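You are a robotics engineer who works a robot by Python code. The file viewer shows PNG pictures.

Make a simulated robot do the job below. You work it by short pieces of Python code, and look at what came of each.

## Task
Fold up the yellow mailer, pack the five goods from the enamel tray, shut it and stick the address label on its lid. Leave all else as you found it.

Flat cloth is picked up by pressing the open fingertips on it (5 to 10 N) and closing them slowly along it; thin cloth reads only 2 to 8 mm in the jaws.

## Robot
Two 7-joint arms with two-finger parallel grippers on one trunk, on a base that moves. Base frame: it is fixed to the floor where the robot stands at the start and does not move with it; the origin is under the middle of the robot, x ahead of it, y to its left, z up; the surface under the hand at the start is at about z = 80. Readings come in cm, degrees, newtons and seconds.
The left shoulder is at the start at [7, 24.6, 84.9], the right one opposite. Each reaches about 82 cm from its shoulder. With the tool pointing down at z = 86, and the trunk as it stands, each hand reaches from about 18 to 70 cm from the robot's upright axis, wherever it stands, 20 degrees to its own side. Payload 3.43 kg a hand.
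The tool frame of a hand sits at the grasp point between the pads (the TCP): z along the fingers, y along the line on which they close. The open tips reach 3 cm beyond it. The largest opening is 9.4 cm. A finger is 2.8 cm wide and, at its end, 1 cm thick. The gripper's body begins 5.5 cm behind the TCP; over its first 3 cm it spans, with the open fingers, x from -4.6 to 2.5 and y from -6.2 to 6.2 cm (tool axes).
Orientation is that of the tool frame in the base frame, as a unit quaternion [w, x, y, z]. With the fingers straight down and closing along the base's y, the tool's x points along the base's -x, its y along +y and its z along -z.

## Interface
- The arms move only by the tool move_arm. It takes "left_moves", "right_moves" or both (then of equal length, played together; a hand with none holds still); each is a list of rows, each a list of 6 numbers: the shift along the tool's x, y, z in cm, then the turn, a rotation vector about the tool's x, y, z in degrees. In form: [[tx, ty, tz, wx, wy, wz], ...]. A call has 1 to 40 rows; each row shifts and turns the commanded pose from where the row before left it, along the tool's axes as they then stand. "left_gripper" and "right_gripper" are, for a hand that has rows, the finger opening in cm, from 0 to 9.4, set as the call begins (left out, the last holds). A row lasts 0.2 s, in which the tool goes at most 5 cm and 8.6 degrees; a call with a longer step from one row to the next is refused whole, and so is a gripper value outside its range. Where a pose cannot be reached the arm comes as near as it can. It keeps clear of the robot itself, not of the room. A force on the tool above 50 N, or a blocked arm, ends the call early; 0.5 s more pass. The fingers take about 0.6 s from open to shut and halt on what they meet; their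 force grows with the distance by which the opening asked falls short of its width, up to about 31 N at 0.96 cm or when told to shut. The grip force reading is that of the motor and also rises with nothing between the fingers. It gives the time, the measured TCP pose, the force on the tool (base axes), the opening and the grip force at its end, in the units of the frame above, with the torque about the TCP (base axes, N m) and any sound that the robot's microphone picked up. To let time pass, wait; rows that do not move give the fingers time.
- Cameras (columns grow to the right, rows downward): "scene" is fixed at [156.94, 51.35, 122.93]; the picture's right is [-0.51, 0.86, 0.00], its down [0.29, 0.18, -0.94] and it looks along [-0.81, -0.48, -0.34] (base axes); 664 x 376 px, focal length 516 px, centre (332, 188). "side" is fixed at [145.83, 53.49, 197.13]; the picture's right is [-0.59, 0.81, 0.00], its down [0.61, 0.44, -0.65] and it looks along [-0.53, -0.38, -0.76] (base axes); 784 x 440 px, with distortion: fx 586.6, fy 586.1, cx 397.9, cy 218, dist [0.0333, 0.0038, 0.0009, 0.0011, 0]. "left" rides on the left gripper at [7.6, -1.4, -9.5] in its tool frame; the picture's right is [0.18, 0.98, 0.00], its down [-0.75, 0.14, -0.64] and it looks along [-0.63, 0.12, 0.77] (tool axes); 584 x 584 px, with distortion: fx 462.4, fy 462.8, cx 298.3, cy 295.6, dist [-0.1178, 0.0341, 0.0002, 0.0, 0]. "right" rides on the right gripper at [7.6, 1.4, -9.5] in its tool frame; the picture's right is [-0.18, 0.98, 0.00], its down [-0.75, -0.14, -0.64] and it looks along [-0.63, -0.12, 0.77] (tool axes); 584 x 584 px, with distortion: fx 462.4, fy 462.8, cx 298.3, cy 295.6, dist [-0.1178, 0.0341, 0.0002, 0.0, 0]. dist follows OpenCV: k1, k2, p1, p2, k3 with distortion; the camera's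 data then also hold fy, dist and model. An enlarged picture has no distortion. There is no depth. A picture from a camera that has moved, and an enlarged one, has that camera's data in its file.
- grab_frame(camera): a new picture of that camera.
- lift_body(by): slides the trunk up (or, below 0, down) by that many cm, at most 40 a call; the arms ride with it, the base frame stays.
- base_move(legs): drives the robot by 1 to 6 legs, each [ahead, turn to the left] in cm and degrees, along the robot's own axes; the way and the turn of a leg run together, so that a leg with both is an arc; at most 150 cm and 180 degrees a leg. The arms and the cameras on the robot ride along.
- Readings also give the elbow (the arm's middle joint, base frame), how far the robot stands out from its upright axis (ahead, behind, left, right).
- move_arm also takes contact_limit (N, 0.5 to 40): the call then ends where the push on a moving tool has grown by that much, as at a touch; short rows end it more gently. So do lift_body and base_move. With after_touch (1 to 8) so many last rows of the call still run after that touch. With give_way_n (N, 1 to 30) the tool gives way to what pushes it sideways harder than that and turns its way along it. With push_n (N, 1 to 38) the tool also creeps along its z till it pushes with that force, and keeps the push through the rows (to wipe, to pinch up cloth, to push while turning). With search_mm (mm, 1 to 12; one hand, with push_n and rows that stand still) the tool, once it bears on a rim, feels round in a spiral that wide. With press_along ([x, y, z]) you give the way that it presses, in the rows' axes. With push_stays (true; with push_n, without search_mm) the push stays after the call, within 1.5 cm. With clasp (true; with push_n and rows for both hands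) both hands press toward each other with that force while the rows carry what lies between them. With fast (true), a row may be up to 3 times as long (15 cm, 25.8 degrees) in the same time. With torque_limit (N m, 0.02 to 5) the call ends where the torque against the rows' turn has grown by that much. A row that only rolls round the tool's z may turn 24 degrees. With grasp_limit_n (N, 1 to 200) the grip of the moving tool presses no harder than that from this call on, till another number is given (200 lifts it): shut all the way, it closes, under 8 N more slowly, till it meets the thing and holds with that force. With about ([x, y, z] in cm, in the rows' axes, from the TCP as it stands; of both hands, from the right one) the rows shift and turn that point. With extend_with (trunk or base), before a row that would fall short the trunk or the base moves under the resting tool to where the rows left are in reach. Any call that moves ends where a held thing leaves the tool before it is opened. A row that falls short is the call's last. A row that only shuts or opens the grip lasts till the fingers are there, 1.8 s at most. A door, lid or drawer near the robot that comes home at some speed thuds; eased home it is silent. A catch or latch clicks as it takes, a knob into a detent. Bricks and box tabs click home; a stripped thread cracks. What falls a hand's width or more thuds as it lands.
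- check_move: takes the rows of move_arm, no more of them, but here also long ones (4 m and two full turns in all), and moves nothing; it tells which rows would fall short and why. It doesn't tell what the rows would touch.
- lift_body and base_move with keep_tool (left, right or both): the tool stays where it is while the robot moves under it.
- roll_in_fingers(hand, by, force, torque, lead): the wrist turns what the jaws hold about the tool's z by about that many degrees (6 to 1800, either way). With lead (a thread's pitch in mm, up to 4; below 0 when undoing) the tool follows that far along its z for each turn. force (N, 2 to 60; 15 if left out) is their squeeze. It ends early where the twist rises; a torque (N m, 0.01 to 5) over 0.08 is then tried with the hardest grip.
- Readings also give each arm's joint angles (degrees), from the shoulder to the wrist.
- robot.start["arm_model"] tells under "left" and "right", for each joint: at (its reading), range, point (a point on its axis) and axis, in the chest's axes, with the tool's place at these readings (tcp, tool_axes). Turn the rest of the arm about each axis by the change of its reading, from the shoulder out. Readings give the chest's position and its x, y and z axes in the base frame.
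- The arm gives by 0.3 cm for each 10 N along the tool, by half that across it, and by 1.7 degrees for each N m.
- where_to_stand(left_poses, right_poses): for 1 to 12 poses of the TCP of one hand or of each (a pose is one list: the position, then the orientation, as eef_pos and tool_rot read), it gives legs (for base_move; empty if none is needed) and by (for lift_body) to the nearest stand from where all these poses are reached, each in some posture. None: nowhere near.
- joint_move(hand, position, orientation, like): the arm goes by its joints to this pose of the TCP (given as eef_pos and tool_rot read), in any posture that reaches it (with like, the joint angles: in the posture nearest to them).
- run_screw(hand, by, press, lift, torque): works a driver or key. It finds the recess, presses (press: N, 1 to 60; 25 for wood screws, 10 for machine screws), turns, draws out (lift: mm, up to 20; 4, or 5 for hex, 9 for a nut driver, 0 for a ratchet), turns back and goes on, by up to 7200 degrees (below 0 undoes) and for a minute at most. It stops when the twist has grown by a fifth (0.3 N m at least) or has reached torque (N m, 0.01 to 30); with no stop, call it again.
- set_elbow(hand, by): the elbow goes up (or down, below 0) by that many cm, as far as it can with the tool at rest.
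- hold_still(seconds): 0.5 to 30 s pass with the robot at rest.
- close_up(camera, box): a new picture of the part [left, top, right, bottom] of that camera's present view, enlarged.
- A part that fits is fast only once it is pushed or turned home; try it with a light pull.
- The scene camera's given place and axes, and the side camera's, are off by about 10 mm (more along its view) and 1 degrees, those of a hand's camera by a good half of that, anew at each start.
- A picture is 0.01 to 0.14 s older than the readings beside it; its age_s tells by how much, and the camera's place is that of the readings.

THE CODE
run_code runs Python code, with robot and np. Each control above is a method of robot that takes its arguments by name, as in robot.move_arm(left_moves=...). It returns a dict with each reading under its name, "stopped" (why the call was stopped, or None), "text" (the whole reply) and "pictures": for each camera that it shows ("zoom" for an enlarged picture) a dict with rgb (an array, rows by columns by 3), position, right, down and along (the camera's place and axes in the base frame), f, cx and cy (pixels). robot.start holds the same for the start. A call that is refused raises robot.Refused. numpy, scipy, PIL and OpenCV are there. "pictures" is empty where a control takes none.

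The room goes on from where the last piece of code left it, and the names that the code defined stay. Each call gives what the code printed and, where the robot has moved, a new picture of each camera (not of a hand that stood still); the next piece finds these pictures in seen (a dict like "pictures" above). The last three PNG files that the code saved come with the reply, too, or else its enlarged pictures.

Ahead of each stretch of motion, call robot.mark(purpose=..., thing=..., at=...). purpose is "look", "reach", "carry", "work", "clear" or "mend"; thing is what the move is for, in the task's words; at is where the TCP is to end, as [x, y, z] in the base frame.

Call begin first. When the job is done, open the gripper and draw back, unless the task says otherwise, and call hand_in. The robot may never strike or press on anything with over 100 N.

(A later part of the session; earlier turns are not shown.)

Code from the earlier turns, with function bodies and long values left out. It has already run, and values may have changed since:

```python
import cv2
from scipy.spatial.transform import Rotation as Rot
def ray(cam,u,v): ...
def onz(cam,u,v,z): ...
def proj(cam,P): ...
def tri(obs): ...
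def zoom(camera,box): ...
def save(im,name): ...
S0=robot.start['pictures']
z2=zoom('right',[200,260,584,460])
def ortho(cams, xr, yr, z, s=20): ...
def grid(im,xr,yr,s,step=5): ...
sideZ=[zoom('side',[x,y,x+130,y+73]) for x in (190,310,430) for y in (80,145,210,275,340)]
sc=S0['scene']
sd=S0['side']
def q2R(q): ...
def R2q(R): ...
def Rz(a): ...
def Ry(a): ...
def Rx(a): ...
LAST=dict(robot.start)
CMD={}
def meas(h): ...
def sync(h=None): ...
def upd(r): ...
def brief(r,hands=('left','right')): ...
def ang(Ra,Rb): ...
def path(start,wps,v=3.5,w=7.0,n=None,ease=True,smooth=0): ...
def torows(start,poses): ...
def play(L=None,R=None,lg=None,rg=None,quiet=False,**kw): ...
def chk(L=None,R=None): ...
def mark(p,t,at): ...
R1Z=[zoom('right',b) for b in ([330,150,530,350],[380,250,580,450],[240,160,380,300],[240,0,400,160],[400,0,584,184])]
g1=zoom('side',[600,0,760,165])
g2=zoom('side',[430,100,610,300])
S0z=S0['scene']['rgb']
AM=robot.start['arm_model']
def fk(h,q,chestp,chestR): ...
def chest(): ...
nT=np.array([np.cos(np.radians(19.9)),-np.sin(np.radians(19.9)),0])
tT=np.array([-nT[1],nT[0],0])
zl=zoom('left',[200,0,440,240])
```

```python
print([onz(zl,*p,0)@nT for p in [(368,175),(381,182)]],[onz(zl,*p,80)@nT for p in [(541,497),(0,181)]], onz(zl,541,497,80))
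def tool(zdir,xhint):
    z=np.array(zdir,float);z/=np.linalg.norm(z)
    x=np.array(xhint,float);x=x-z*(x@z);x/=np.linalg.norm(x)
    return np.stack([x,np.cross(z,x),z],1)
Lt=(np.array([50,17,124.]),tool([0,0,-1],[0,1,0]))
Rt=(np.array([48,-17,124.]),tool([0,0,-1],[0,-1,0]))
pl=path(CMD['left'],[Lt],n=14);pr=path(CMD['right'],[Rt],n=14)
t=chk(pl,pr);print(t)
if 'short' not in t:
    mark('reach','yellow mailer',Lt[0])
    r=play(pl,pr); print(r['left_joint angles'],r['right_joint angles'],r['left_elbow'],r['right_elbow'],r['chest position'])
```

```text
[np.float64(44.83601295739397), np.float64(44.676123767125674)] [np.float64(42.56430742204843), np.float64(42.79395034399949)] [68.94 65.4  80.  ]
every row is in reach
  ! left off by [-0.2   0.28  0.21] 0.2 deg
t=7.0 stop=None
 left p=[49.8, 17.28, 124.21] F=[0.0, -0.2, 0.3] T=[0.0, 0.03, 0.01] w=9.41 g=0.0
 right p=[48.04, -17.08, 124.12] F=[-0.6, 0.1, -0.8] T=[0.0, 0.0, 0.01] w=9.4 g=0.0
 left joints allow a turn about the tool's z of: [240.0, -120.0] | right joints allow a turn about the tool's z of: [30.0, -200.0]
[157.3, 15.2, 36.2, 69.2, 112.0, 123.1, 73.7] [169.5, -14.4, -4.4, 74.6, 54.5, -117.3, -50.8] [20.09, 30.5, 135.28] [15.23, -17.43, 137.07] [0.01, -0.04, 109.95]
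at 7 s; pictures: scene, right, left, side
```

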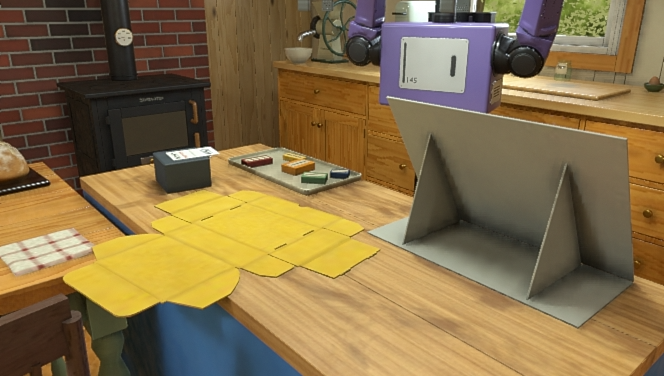

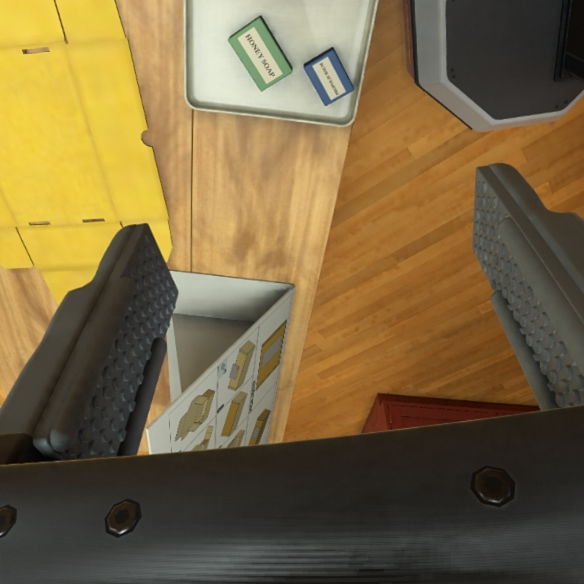

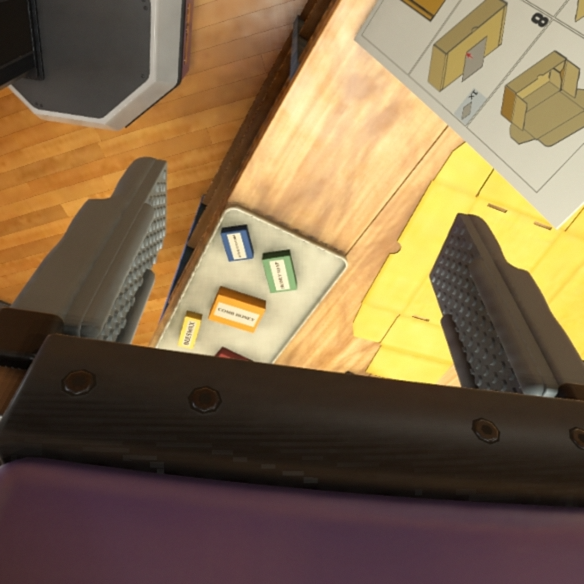

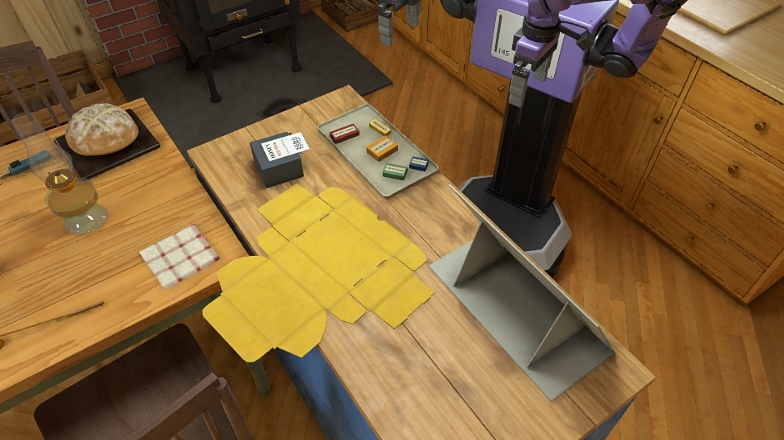

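```python
S2=dict(seen)
for z in (10,15,20,24):
    print(z,[onz(S2['right'],*p,z)[:2] for p in [(408,5),(414,80),(470,129),(560,119)]],[onz(S2['left'],*p,z)[:2] for p in [(193,5),(185,76),(120,129),(25,119)]])
R2Z=[zoom('right',b) for b in ([0,0,200,200],[0,110,200,310],[180,0,380,200])]
L2Z=[zoom('left',b) for b in ([380,110,584,314],[320,200,520,400],[160,190,360,390])]
save(np.hstack([R2Z[0]['rgb'],R2Z[1]['rgb']]),'a.png');save(np.hstack([L2Z[0]['rgb'],L2Z[1]['rgb']]),'b.png');save(np.hstack([R2Z[2]['rgb'],L2Z[2]['rgb']]),'c.png')
```

```text
10 [array([24.08, -6.38]), array([23.57, 11.38]), array([ 8.79, 26.94]), array([-16.31,  27.84])] [array([26.59,  6.07]), array([ 25.6 , -10.77]), array([  8.38, -27.74]), array([-18.26, -28.83])]
15 [array([24.99, -7.13]), array([24.5 ,  9.92]), array([10.32, 24.84]), array([-13.76,  25.71])] [array([27.48,  6.82]), array([26.52, -9.34]), array([ 10.  , -25.62]), array([-15.57, -26.67])]
20 [array([25.91, -7.88]), array([25.44,  8.45]), array([11.85, 22.75]), array([-11.21,  23.58])] [array([28.36,  7.58]), array([27.44, -7.9 ]), array([ 11.62, -23.5 ]), array([-12.87, -24.5 ])]
24 [array([26.64, -8.48]), array([26.19,  7.28]), array([13.08, 21.07]), array([-9.18, 21.87])] [array([29.06,  8.18]), array([28.18, -6.75]), array([ 12.91, -21.8 ]), array([-10.71, -22.77])]
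at 7 s; pictures: a.png, b.png, c.png
```

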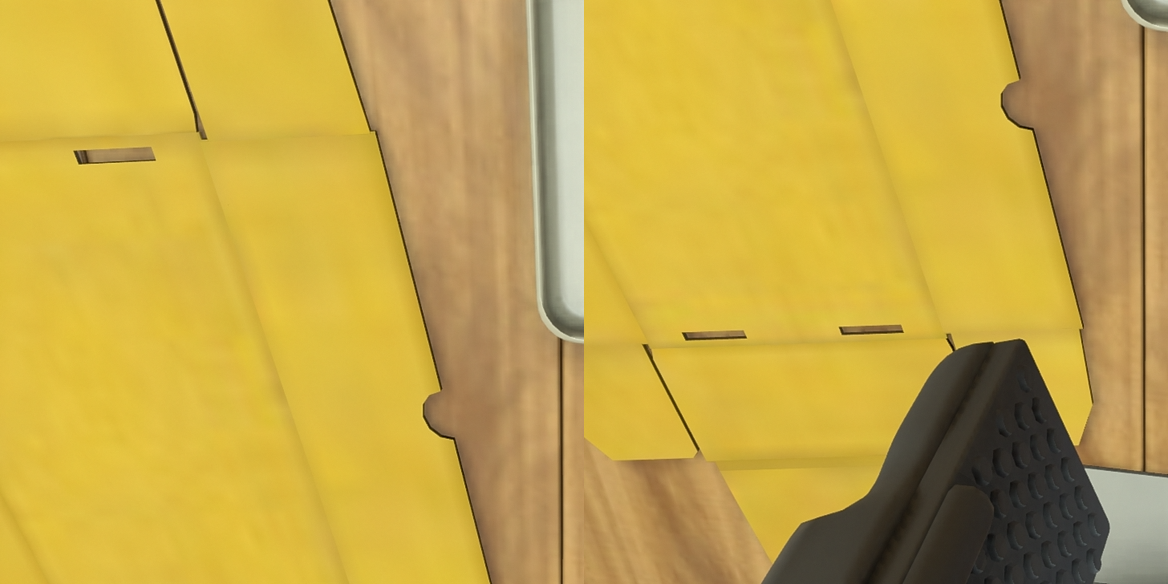

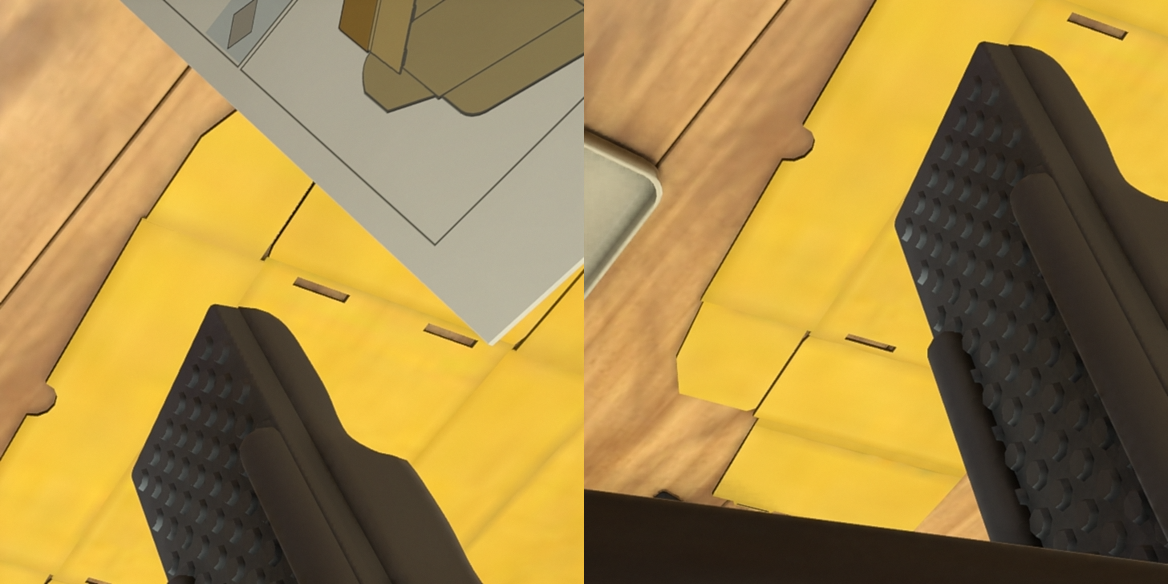

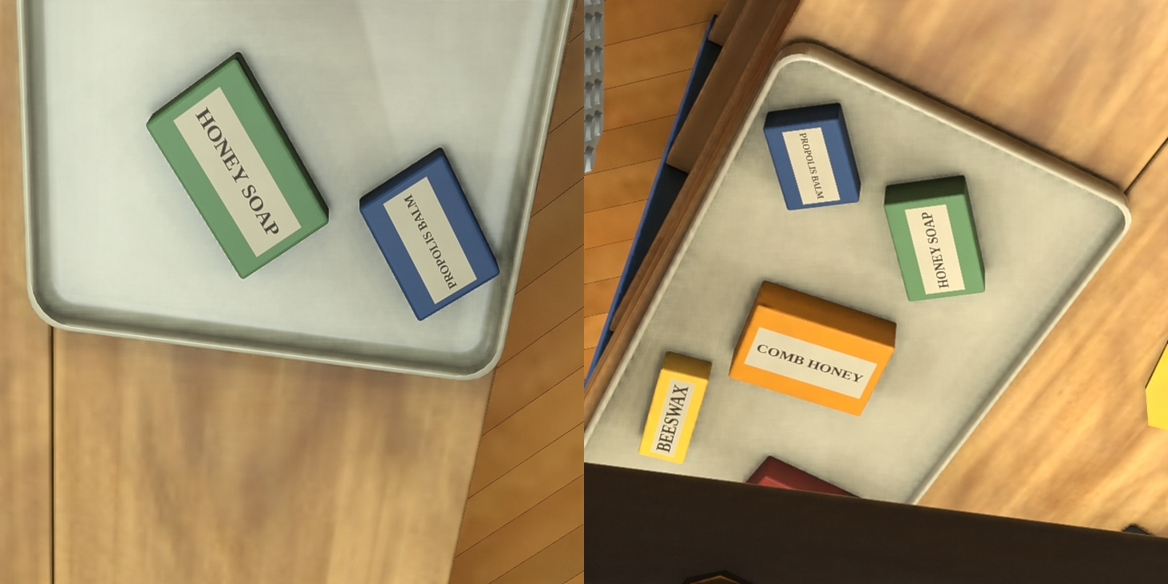

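```python
from scipy.optimize import least_squares
sZ=zoom('side',[270,190,420,310]); cZ=zoom('scene',[170,185,350,275]); sG=zoom('side',[320,100,450,200]); cG=zoom('scene',[225,140,365,205])
save(sZ['rgb'],'a.png');save(cZ['rgb'],'b.png');save(np.hstack([R1Z[3]['rgb'],R1Z[4]['rgb']]),'c.png')
```

```text
at 7 s; pictures: a.png, b.png, c.png
```

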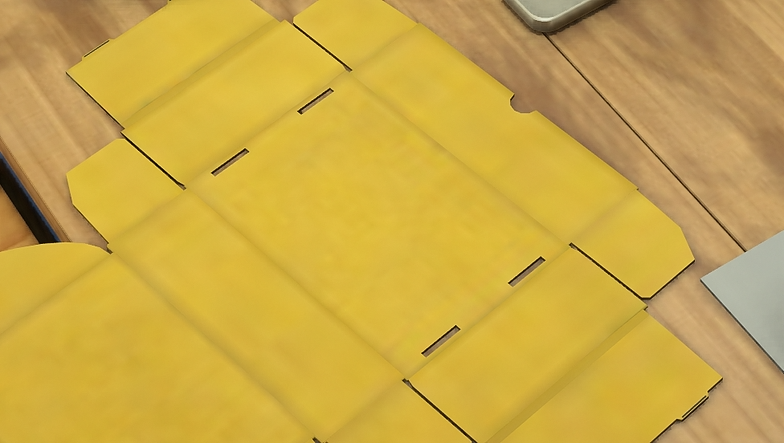

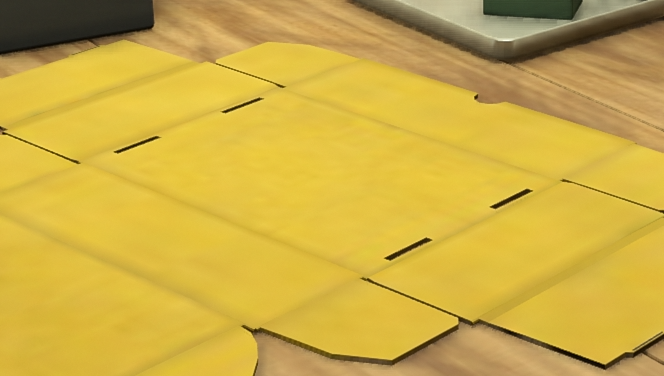

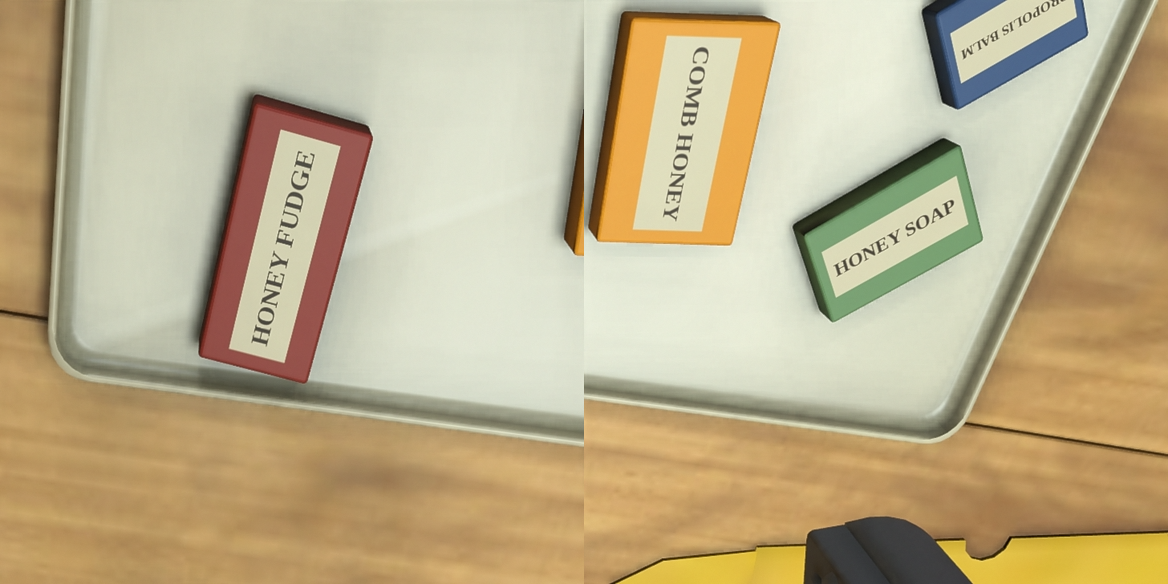

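```python
save(sG['rgb'],'a.png');save(cG['rgb'],'b.png');save(R1Z[2]['rgb'],'c.png')
```

```text
at 7 s; pictures: a.png, b.png, c.png
```

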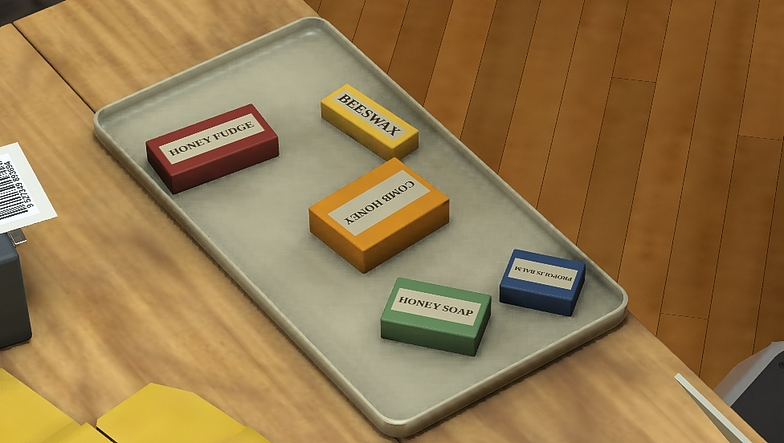

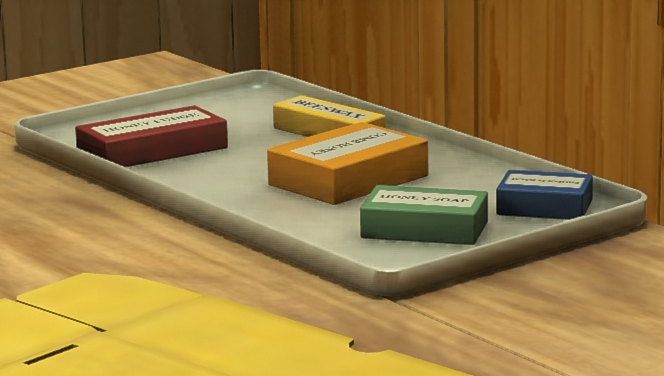

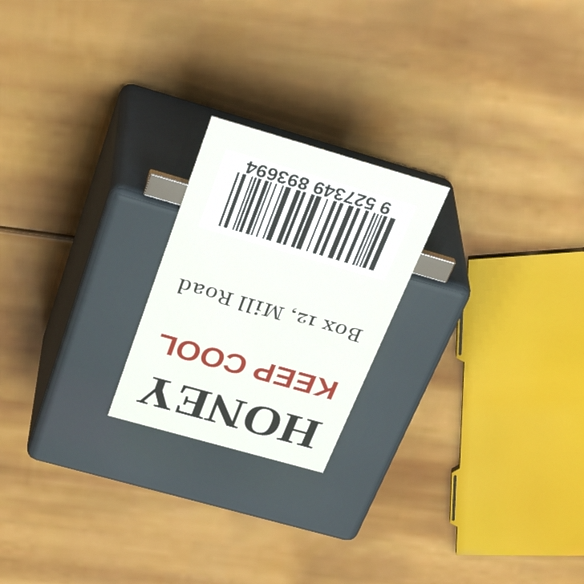

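```python
sL=zoom('side',[240,90,450,210])
def dc(p):
    p=np.array(p,float);h=np.hstack([p,np.ones((4,1))]);x=np.cross(np.cross(h[0],h[2]),np.cross(h[1],h[3]));return x[:2]/x[2]
OBS=[]
def add(cn,view,cam,d,off=0):
    for k,p in d.items():
        p=dc(p) if np.ndim(p)==2 else np.array(p,float)
        OBS.append((cn,view,{kk:vv for kk,vv in cam.items() if kk!='rgb'},k,p[0]-off+.5,p[1]+.5))
add('right','r2',R2Z[0],dict(sRF=(115,155.5),stFR=(373,131.5),nR=(441,390),nL=(454,439),cFR=(204,138)))
add('right','r2',R2Z[1],dict(sLF=(871.5,329.5),sLB=(714,335.5),stFL=(1081,329),nR=(1019,80),nL=(1032,128),cFL=(948,335),cBL=(646,345)),584)
add('left','l2',L2Z[0],dict(sLF=(321,290),sLB=(450,335.5),stFL=(144,218),nL=(47,381),nR=(27,413),cFL=(265,259),cBL=(516,348)))
add('left','l2',L2Z[1],dict(sRF=(870,343.5),stFR=(703,300),cFR=(807,333),nL=(802,124),nR=(782,159),sLF=(1097,26)),584)
add('right','r1',R1Z[0],dict(sRF=(341,255),sRB=(317,371),stFR=(369,74),cFR=(343,194),cBR=(299,420)))
add('right','r0',z2,dict(sRF=(453,284),sRB=(429,348),aNR=(127,241),aNL=(253,271),aFL=(185,381),aFR=(77,359)))
add('right','r1',R1Z[2],dict(aNR=(212,116),aNL=(449,186),aFL=(324,472),aFR=(108,415)))
add('side','s',sL,dict(aNR=(229,155),aNL=(260,216),aFL=(110,263),aFR=(82,196)))
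add('side','s',sZ,dict(sRF=(315.5,101),sRB=(230,162),sLF=(527,271),sLB=(441,341),nR=(515,95),nL=(537,111),cFR=(351,70),cBR=(185,188),cFL=(571,245),cBL=(404,381),stFL=(638,189)))
add('scene','c',cZ,dict(sRF=(242.5,105),sRB=(137,144.5),sLF=(511,199),sLB=(408,249),cFR=(283,86),cBR=(79,162),cFL=(563,180.5),cBL=(363,279),nR=(478,94),nL=(500,102)))
add('right','r2',R2Z[2],dict(soap=[(174,122),(219,87),(301,223),(256,258)],balm=[(382,202),(427,177),(478,278),(435,304)]))
add('left','l2',L2Z[2],dict(soap=[(905,206),(946,202),(965,290),(922,294)],balm=[(782,132),(820,127),(839,200),(800,205)],comb=[(759,327),(877,362),(862,396),(743,361)],wax=[(668,378),(696,383),(677,455),(650,451)]),584)
add('right','r1',R1Z[4],dict(soap=[(820,253),(954,176),(968,223),(837,297)],comb=[(665,36),(741,38),(704,231),(632,229)],nR=(965,540),nL=(1010,537)),584)
add('right','r1',R1Z[3],dict(fudge=[(281,129),(340,146),(285,363),(229,348)]))
add('side','s',sG,dict(soap=[(398,288),(481,305),(474,326),(391,309)],balm=[(516,258),(576,269),(571,282),(511,271)],comb=[(327,214),(404,169),(429,189),(353,236)],fudge=[(157,146),(249,111),(264,130),(171,165)],wax=[(331,97),(346,89),(408,132),(393,141)]))
add('scene','c',cG,dict(soap=[(381,190),(478,196),(470,205),(374,199)],balm=[(513,174),(584,178),(578,185),(506,181)],comb=[(289,151),(372,127),(405,136),(322,161)],fudge=[(92,125),(194,110),(209,118),(104,134)]))
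CORR={k:np.zeros(6) for k in('left','right','side','scene')}
def apply(cam,c):
    Rc=np.stack([cam['right'],cam['down'],cam['along']],1)
    R2=Rc@Rot.from_rotvec(np.radians(c[3:])).as_matrix()
    o=dict(cam);o['position']=np.array(cam['position'])+Rc@c[:3];o['right'],o['down'],o['along']=R2[:,0],R2[:,1],R2[:,2];return o
def fix(cn,cam): return apply(cam,CORR[cn])
FLAT=['sRF','sRB','sLF','sLB']
def bundle(verbose=True,zprior=(80.3,0.5)):
    names=sorted({o[3] for o in OBS});cams=list(CORR);views=sorted({o[1] for o in OBS if o[0] in('left','right')})
    P0=[tri([(fix(o[0],o[2]),o[4],o[5]) for o in OBS if o[3]==n])[0] for n in names]
    x0=np.concatenate([np.concatenate([CORR[c] for c in cams]),np.zeros(6*len(views)),np.ravel(P0)])
    def res(x):
        C={c:x[6*i:6*i+6] for i,c in enumerate(cams)};V={v:x[24+6*i:30+6*i] for i,v in enumerate(views)}
        P=dict(zip(names,x[24+6*len(views):].reshape(-1,3)));r=[]
        for cn,vw,cam,k,u,v in OBS:
            r+=list((proj(apply(cam,C[cn]+V.get(vw,0)),P[k])[0]-[u,v])/1.3)
        for c in cams:
            s=0.55 if c in('left','right') else 1.0
            r+=list(C[c]/(s*np.array([.7,.7,1.,.7,.7,.7])))
        for v in views: r+=list(V[v]/np.array([.06,.06,.06,.1,.1,.1]))
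        zm=np.mean([P[k][2] for k in FLAT]); r+=[(P[k][2]-zm)/0.04 for k in FLAT]+[(zm-zprior[0])/zprior[1]]
        return np.array(r)
    s=least_squares(res,x0,loss='soft_l1',f_scale=2)
    for i,c in enumerate(cams): CORR[c]=s.x[6*i:6*i+6]
    P=dict(zip(names,s.x[24+6*len(views):].reshape(-1,3)))
    cov=np.linalg.pinv(s.jac.T@s.jac);sdv=np.sqrt(np.diag(cov))[24+6*len(views):].reshape(-1,3)
    if verbose:
        print('rms',np.sqrt(np.mean(s.fun[:2*len(OBS)]**2))*1.3)
        for c in cams: print(c,CORR[c])
        for i,n in enumerate(names): print(n,P[n],sdv[i])
    return P
PTS=bundle()
```

```text
rms 0.6776140720524708
left [-0.14  0.36 -0.6   0.04  0.09 -0.38]
right [-0.39 -0.38  0.83 -0.09 -0.14  0.07]
side [ 0.18  0.02  0.24 -0.37 -0.23  0.16]
scene [-0.31  0.02  0.32  0.2   0.45  0.27]
aFL [ 74.71 -40.69  87.73] [0.21 0.18 0.33]
aFR [ 70.92 -47.27  87.88] [0.21 0.18 0.33]
aNL [ 64.7  -35.25  87.74] [0.17 0.14 0.33]
aNR [ 61.1  -41.83  87.74] [0.17 0.15 0.34]
balm [ 46.53 -11.39  82.01] [0.13 0.11 0.34]
cBL [91.33 -0.7  80.46] [0.25 0.2  0.32]
cBR [ 88.01 -22.64  80.55] [0.23 0.2  0.33]
cFL [76.47  1.56 80.42] [0.21 0.17 0.32]
cFR [ 73.09 -20.42  80.45] [0.18 0.15 0.33]
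comb [ 47.87 -23.33  82.57] [0.12 0.11 0.34]
fudge [ 49.09 -36.34  82.2 ] [0.13 0.13 0.35]
nL [68.37 -7.4  80.29] [0.17 0.14 0.32]
nR [68.05 -9.52 80.32] [0.17 0.14 0.32]
sLB [87.63 -0.65 80.51] [0.24 0.19 0.31]
sLF [79.94  0.51 80.49] [0.22 0.18 0.31]
sRB [ 84.5  -21.65  80.51] [0.22 0.19 0.32]
sRF [ 76.8  -20.5   80.49] [0.19 0.16 0.32]
soap [ 53.12 -14.99  82.16] [0.13 0.11 0.33]
stFL [69.92  2.44 80.39] [0.19 0.17 0.32]
stFR [ 66.67 -19.35  80.3 ] [0.17 0.13 0.34]
wax [ 40.86 -29.51  81.97] [0.15 0.2  0.4 ]
at 7 s; pictures: 071_zoom.png
```

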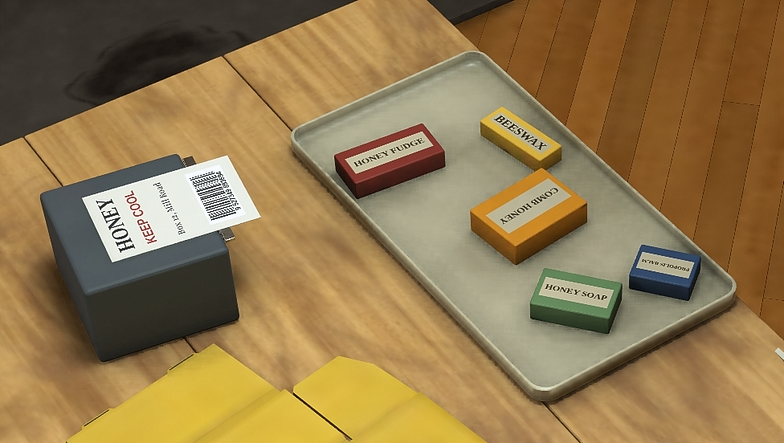

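```python
c0=np.mean([PTS[k] for k in FLAT],0)
vv=(PTS['sLF']+PTS['sLB']-PTS['sRF']-PTS['sRB']);BYAW=np.degrees(np.arctan2(vv[1],vv[0]))-90
print(c0,BYAW)
BO=np.array([c0[0],c0[1],80.2]);BR=Rz(BYAW)
def B(u,v,w=0): return BO+BR@np.array([u,v,w],float)
def toB(P): return (np.array(P)-BO)@BR
def plane(cams,O,e1,e2,r1,r2,s):
    H=int((r1[1]-r1[0])*s);W=int((r2[1]-r2[0])*s)
    A,Bb=np.meshgrid(r1[1]-(np.arange(H)+.5)/s,r2[1]-(np.arange(W)+.5)/s,indexing='ij')
    P=O+A.reshape(-1,1)*e1+Bb.reshape(-1,1)*e2
    out=np.zeros((H,W,3),np.uint8)
    for c in cams:
        uv=proj(c,P).astype(np.float32);D=P-np.array(c['position']);dep=D@np.array(c['along'])
        h,w=c['rgb'].shape[:2]
        ok=((uv[:,0]>=2)&(uv[:,0]<w-2)&(uv[:,1]>=2)&(uv[:,1]<h-2)&(dep>0.5*np.linalg.norm(D,axis=1))).reshape(H,W)
        im=cv2.remap(np.ascontiguousarray(c['rgb']).astype(np.uint8),uv[:,0].reshape(H,W)-.5,uv[:,1].reshape(H,W)-.5,cv2.INTER_CUBIC)
        out[ok]=im[ok]
    return out
def orthoB(cams,ur,vr,w,s,step=5):
    return grid(plane(cams,B(0,0,w),BR[:,0],BR[:,1],ur,vr,s),ur,vr,s,step)
sides=[fix('side',c) for c in [S0['side']]+sideZ]
save(orthoB(sides,(-22,40),(-36,32),0.3,20),'a.png')
for k in PTS: print(k,toB(PTS[k]))
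```

```text
[ 82.22 -10.57  80.5 ] -8.473630501722269
aFL [ -2.98 -30.89   7.53]
aFR [ -5.76 -37.97   7.68]
aNL [-13.69 -26.99   7.54]
aNR [-16.28 -34.03   7.54]
balm [-35.18  -6.07   1.81]
cBL [ 7.56 11.11  0.26]
cBR [  7.51 -11.08   0.35]
cFL [-7.48 11.15  0.22]
cFR [ -7.58 -11.09   0.25]
comb [-32.09 -17.68   2.37]
fudge [-28.97 -30.36   2.  ]
nL [-14.16   1.1    0.09]
nR [-14.16  -1.05   0.12]
sLB [ 3.89 10.61  0.31]
sLF [-3.89 10.63  0.29]
sRB [  3.89 -10.62   0.31]
sRF [ -3.89 -10.62   0.29]
soap [-28.13  -8.66   1.96]
stFL [-14.08  11.06   0.19]
stFR [-14.08 -10.98   0.1 ]
wax [-38.12 -24.83   1.77]
at 7 s; pictures: a.png
```

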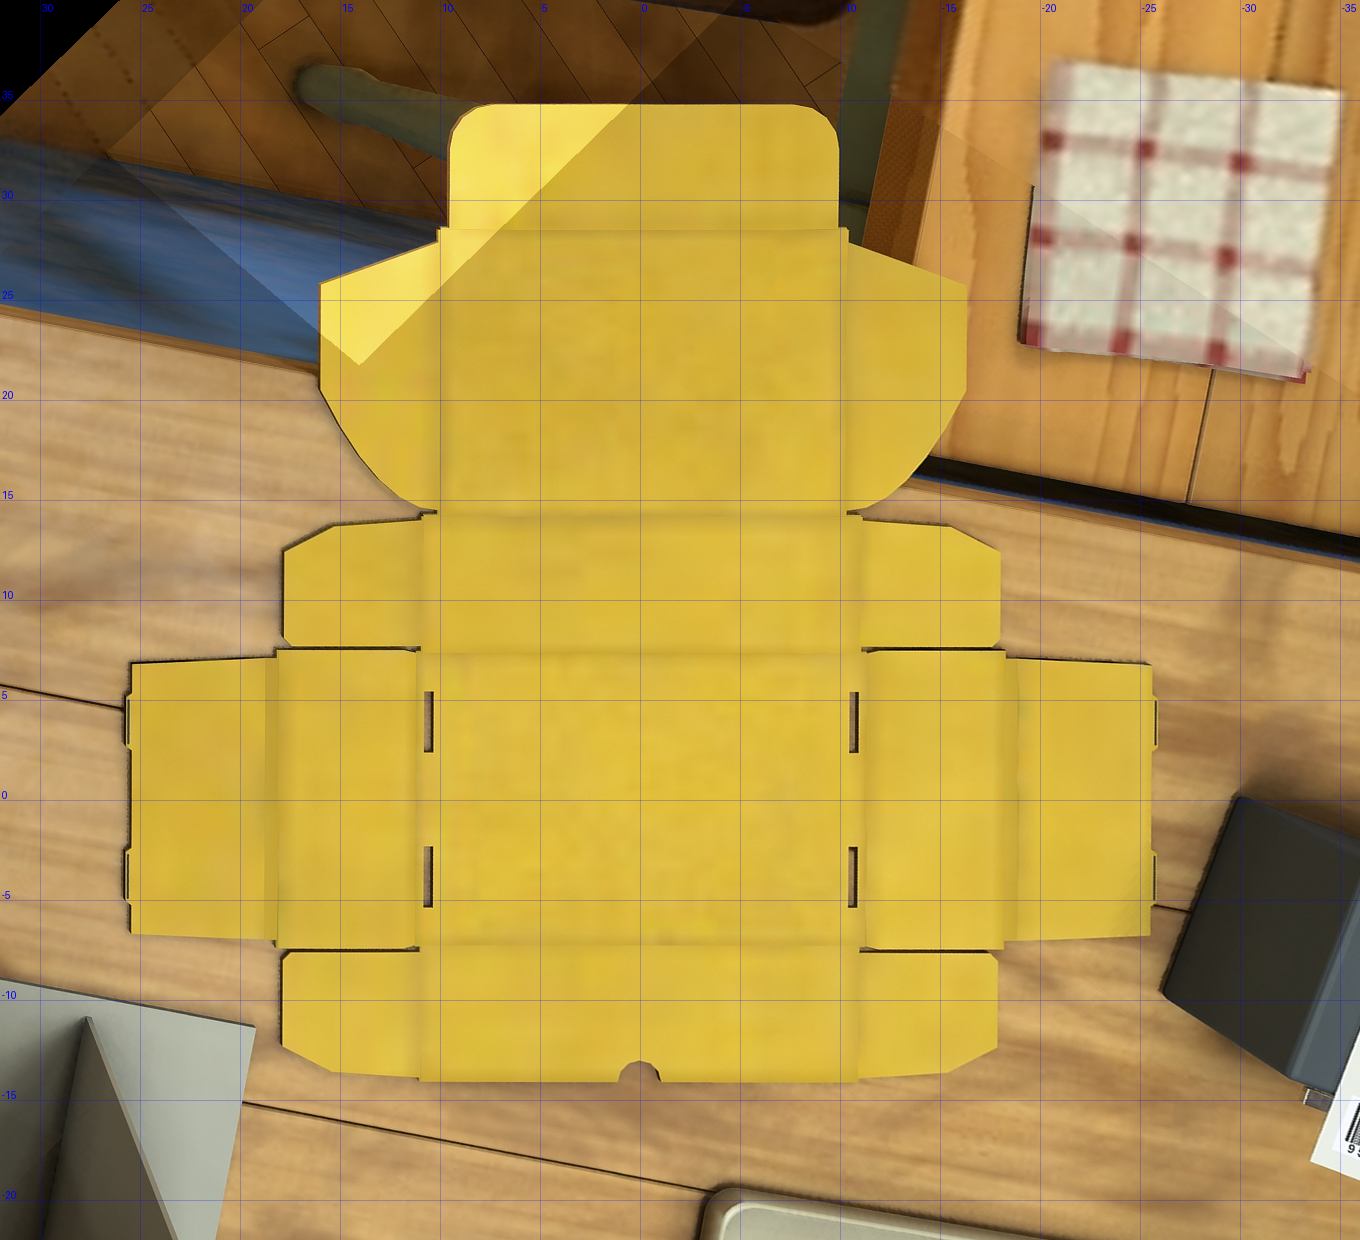

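```python
a=fix('left',zoom('left',[90,0,350,260]));b=fix('right',zoom('right',[380,0,584,204]))
save(np.hstack([a['rgb'],b['rgb']]),'a.png')
```

```text
at 7 s; pictures: a.png
```

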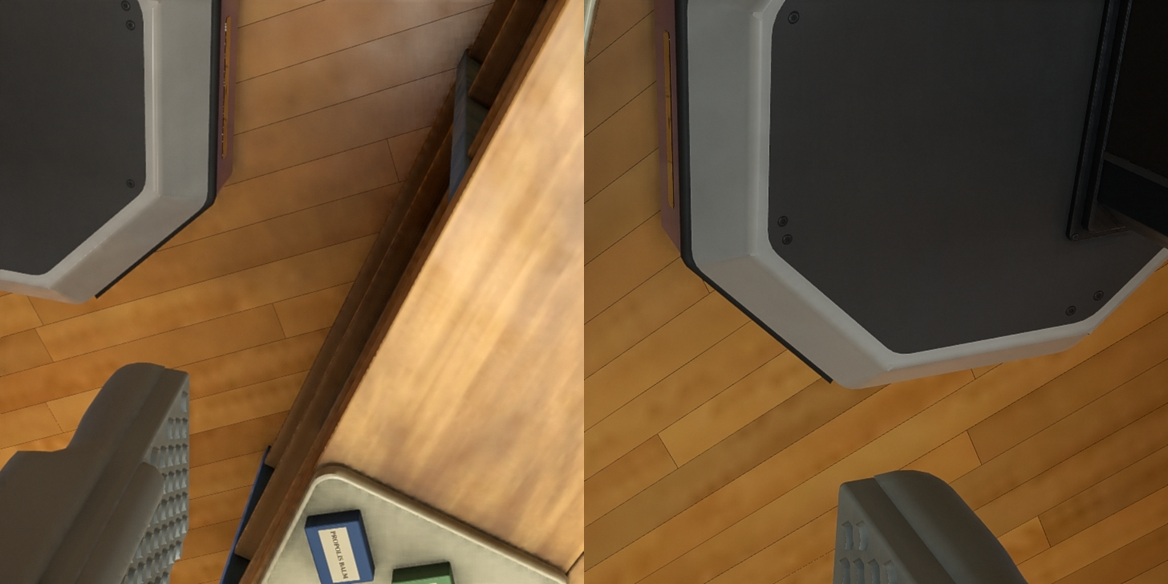

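```python
print(tri([(a,131,184),(b,793-584,17)]))
for z in (5,12,18,24):
    print(z,'L',[onz(a,*p,z)[:2] for p in [(213,203),(221,5),(231,178),(240,5),(97,297)]],'R',[onz(b,p[0]-584,p[1],z)[:2] for p in [(683,258),(675,5),(663,228),(654,5),(831,383)]])
for p in [(467,48),(459,62),(268,447),(222,583),(340,310),(405,180)]:
    P=onz(a,*p,0);print(p,P@nT,P@tT, onz(a,*p,20)@nT)
for p in [(320,462),(560,15)]: print(onz(a,*p,80.2)@nT)
zl2=fix('left',zl);print([onz(zl2,*p,0)@nT for p in [(368,175),(381,182)]],[onz(zl2,*p,80.2)@nT for p in [(541,497),(0,181)]])
```

```text
(array([18.53, -8.17, 25.67]), [0.0077005690145509585, 0.007700569014553318])
5 L [array([ 22.95, -14.73]), array([23.35,  6.43]), array([ 25.07, -11.37]), array([25.44,  6.84]), array([  8. , -29.6])] R [array([23.17, 13.68]), array([23.41, -7.87]), array([25.06, 10.49]), array([25.26, -8.22]), array([ 7.78, 29.41])]
12 L [array([ 24.32, -12.59]), array([24.7 ,  7.43]), array([26.33, -9.42]), array([26.67,  7.81]), array([ 10.18, -26.65])] R [array([24.48, 11.58]), array([24.71, -8.79]), array([26.27,  8.56]), array([26.45, -9.12]), array([ 9.93, 26.45])]
18 L [array([ 25.49, -10.76]), array([25.85,  8.28]), array([27.4 , -7.74]), array([27.73,  8.64]), array([ 12.04, -24.13])] R [array([25.61,  9.78]), array([25.82, -9.58]), array([27.31,  6.91]), array([27.48, -9.9 ]), array([11.78, 23.91])]
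24 L [array([26.67, -8.93]), array([27.01,  9.13]), array([28.48, -6.06]), array([28.79,  9.48]), array([ 13.91, -21.61])] R [array([26.73,  7.98]), array([ 26.93, -10.37]), array([28.34,  5.26]), array([ 28.51, -10.67]), array([13.63, 21.37])]
(467, 48) 45.81396486893909 24.01602074243325 44.49064466829145
(459, 62) 45.72415415405827 22.295449133453165 44.4142073487232
(268, 447) 46.35981803656039 -36.68360498391148 44.955216774929035
(222, 583) 49.83592343372889 -64.54471154433296 47.91370763483226
(340, 310) 46.580197655265295 -11.91241921077532 45.142780445518106
(405, 180) 46.38815776668949 7.4985388642963855 44.97933653626521
43.94121317910074
43.58311238173663
[np.float64(44.84755940462431), np.float64(44.67536846902399)] [np.float64(42.52834429216395), np.float64(43.000444292887835)]
at 7 s; pictures: none, as the robot has not moved
```

```python
mark('reach','yellow mailer',[63,-21,124])
r=upd(robot.base_move(legs=[[0,-28],[15.7,28]])); sync(); brief(r)
print(r['robot x, y, heading'],r['chest position'],r['chest axes'])
print(toB(r['chest position']), np.array(r['chest position'])@nT)
```

```text
t=10.9 stop=None
 left p=[65.06, 13.24, 124.33] F=[-0.6, 0.3, 0.4] T=[-0.01, 0.02, -0.02] w=9.41 g=0.1
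 right p=[63.16, -21.05, 124.11] F=[-0.1, 0.1, -1.0] T=[-0.03, 0.0, 0.0] w=9.4 g=0.1
[15.38, -3.8, -0.1] [15.04, -3.98, 109.9] [[1.0, -0.0013, 0.0004], [0.0013, 1.0, 0.0003], [-0.0004, -0.0003, 1.0]]
[-67.42  -3.38  29.7 ] 15.496644040084641
at 11 s; pictures: scene, right, left, side
```

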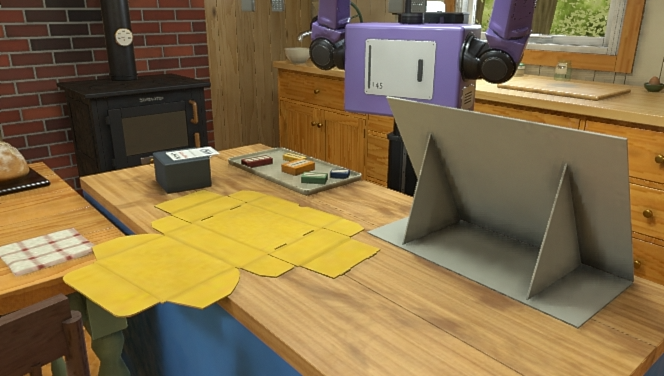

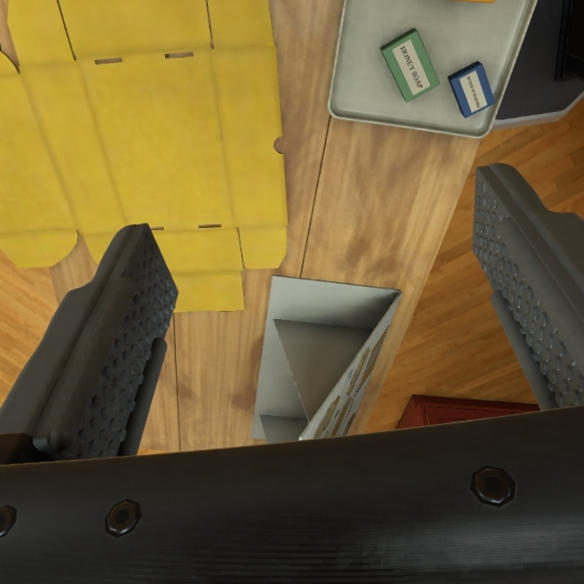

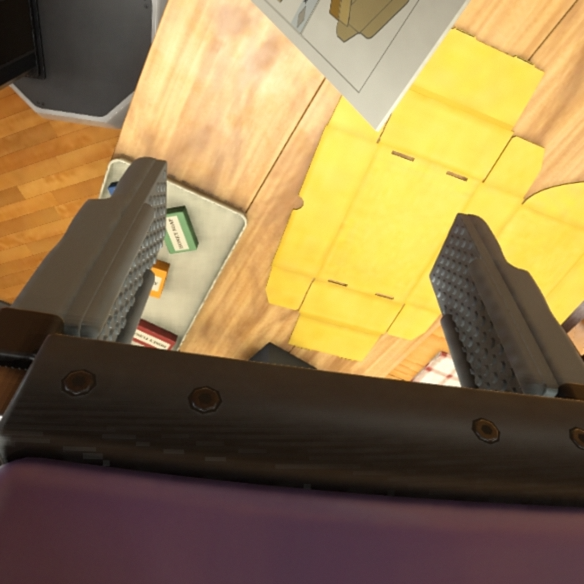

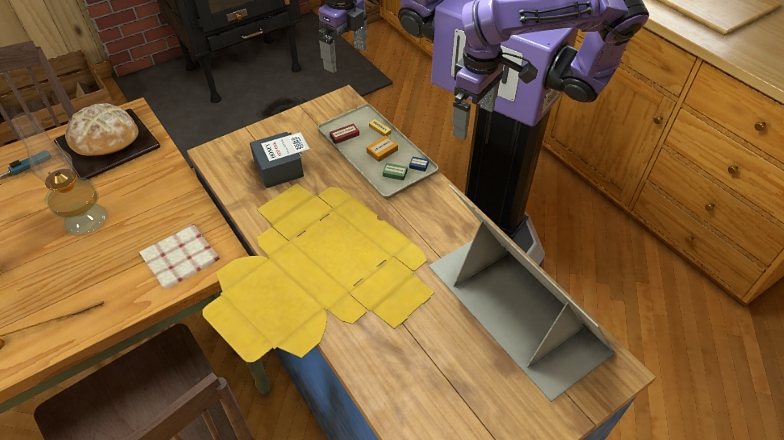

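```python
S3=dict(seen)
l3=fix('left',S3['left']);r3=fix('right',S3['right'])
P,e=tri([(l3,378,131),(fix('left',L2Z[0]),491,345),(fix('side',sd),449,184),(fix('scene',sc),387,97)]);print('stand top',P,toB(P),e);ST=P
print('stand bottom',toB(onz(r3,401,291,80.4)),toB(onz(r3,273,276,80.4)))
zc1=fix('side',zoom('side',[130,200,260,310]));zc2=fix('scene',zoom('scene',[0,215,110,290]))
save(zc1['rgb'],'a.png');save(zc2['rgb'],'b.png')
R3Z=[fix('right',zoom('right',b)) for b in ([0,0,150,150],[140,0,300,160],[130,130,310,310])]
save(orthoB([r3]+R3Z,(-22,32),(-22,30),0.3,18),'c.png')
```

```text
stand top [ 69.88  11.66 106.53] [-15.48  20.17  26.33] [0.25581660398514, 0.1188136406893436, 0.2099918021992103, 0.09401844518480068]
stand bottom [-30.15  23.01   0.2 ] [-11.49  19.46   0.2 ]
at 11 s; pictures: a.png, b.png, c.png
```

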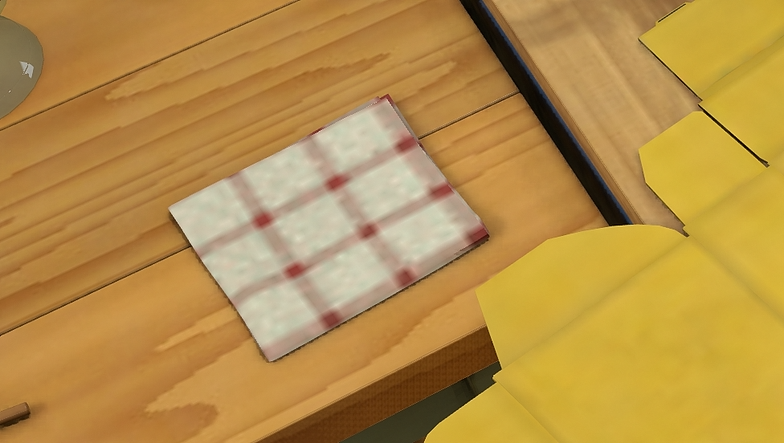

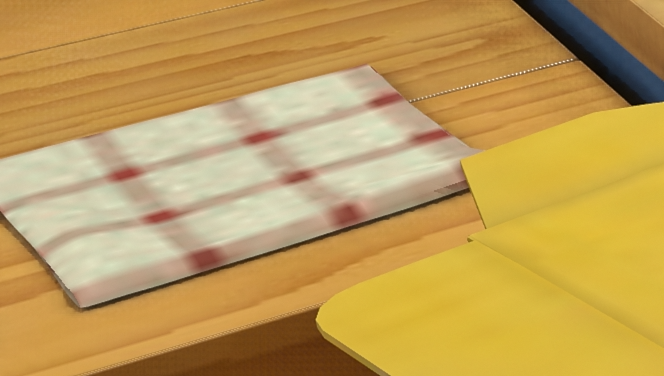

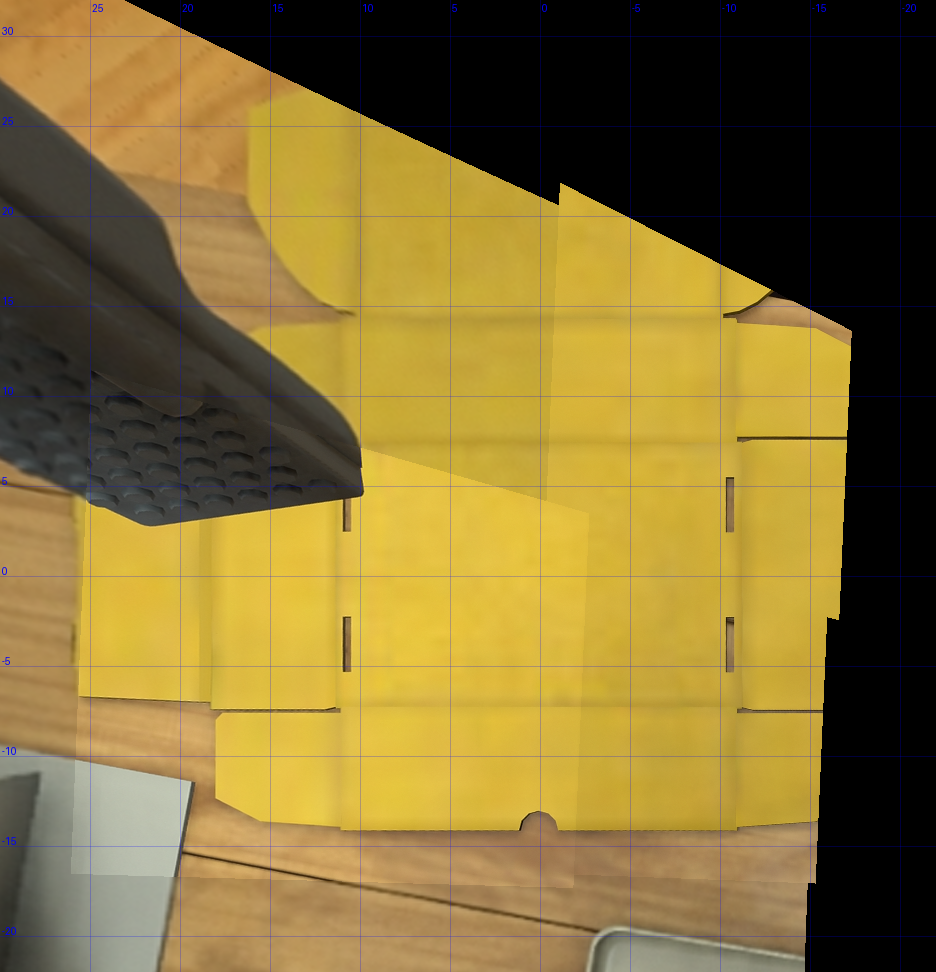

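```python
for n,(p,q) in dict(tab=((519,93),(578,60)),wing=((476,288),(461,158)),wing2=((548,239),(590,113)),lidc=((493,377),(468,239)),cloth=((269,361),(80,308))).items():
    P,e=tri([(zc1,*p),(zc2,*q)]);print(n,toB(P),e)
def Bd(u,v,w): return BR@np.array([u,v,w],float)
def toolB(z,x): return tool(Bd(*z),Bd(*x))
def ik(h,pose,q0,ch,iters=60,elbow=None):
    q=np.array(q0,float);rng=np.array(AM[h]['range'])
    for it in range(iters):
        p,R,pts,ax=fk(h,q,*ch)
        e=np.concatenate([pose[0]-p,20*Rot.from_matrix(pose[1]@R.T).as_rotvec()])
        J=np.vstack([np.cross(ax,p-pts).T,20*ax.T])
        if elbow is not None:
            Je=np.cross(ax,pts[3]-pts).T;Je[:,3:]=0
            J=np.vstack([J,0.03*Je]);e2=np.concatenate([e,0.03*(elbow-pts[3])])
        else: e2=e
        if np.linalg.norm(e)<0.02 and (elbow is None or it>25):break
        dq=np.linalg.solve(J.T@J+0.3*np.eye(7),J.T@e2)
        m=np.abs(dq).max()
        if m>0.2:dq*=0.2/m
        q=np.clip(q+np.degrees(dq),rng[:,0]+1,rng[:,1]-1)
    return q,np.linalg.norm(e),pts
_b0=np.array([55.6,16.6,80.2]);_b1=_b0+43*tT
STP=np.array([_b0+a*(ST-_b0)+b*43*tT for a in np.linspace(0,1,16) for b in np.linspace(0,1,22)])
def seg(P,a,b):
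    t=np.clip((P-a)@(b-a)/((b-a)@(b-a)),0,1);return np.linalg.norm(P-a-t[:,None]*(b-a),axis=1).min()
def standclear(h,q,ch):
    p,R,pts,ax=fk(h,q,*ch)
    j6=pts[5]+ax[5]*(1 if ax[5]@(pts[3]-pts[5])>0 else -1)*5
    cam=p+R@np.array([7.6,0,-10])
    return round(min(seg(STP,pts[1],pts[3])-5.5,seg(STP,pts[3],pts[5])-5,seg(STP,pts[5],j6)-5,seg(STP,pts[5],p-R[:,2]*9)-5,seg(STP,p-R[:,2]*8+R[:,1]*4,p-R[:,2]*8-R[:,1]*4)-4,seg(STP,cam,p-R[:,2]*11)-2.5),1)
def sim(h,poses,ch=None,q=None,show=3):
    ch=ch or chest();q=LAST[h+'_joint angles'] if q is None else q
    out=[]
    for i,P in enumerate(poses):
        q,e,pts=ik(h,P,q,ch)
        out.append((q,e,standclear(h,q,ch),toB(pts[3]),toB(pts[5]),np.linalg.norm(pts[5]-pts[1])))
        if show and (i%show==show-1 or i==len(poses)-1): print(i,np.round(q),'err %.2f'%e,'stand',out[-1][2],'elb',np.round(out[-1][3]),'wr',np.round(out[-1][4]),'d %.1f'%out[-1][5])
    return q
for h in('left','right'):
    a_=fk(h,LAST[h+'_joint angles'],*chest());print(a_[0],LAST[h+'_eef_pos'],toB(a_[2][1]),standclear(h,LAST[h+'_joint angles'],chest()))
```

```text
tab [ 13.51 -30.92  -3.96] [0.004621619285546686, 0.004621619285565638]
wing [ 25.67 -16.33   0.44] [0.04438406025932036, 0.044384060259297975]
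wing2 [ 20.54 -16.33   0.36] [0.09734529981622182, 0.09734529981626297]
lidc [ 28.56 -10.41   0.27] [0.02312114073734298, 0.023121140737323288]
cloth [ 36.53 -23.95  -3.69] [0.02149588231918611, 0.021495882319152226]
[ 64.95  13.1  124.2 ] [65.06, 13.24, 124.33] [-64.1   22.    29.72] 21.7
[ 63.06 -21.05 124.13] [63.16, -21.05, 124.11] [-56.9  -26.72  29.71] 37.7
at 11 s; pictures: none, as the robot has not moved
```

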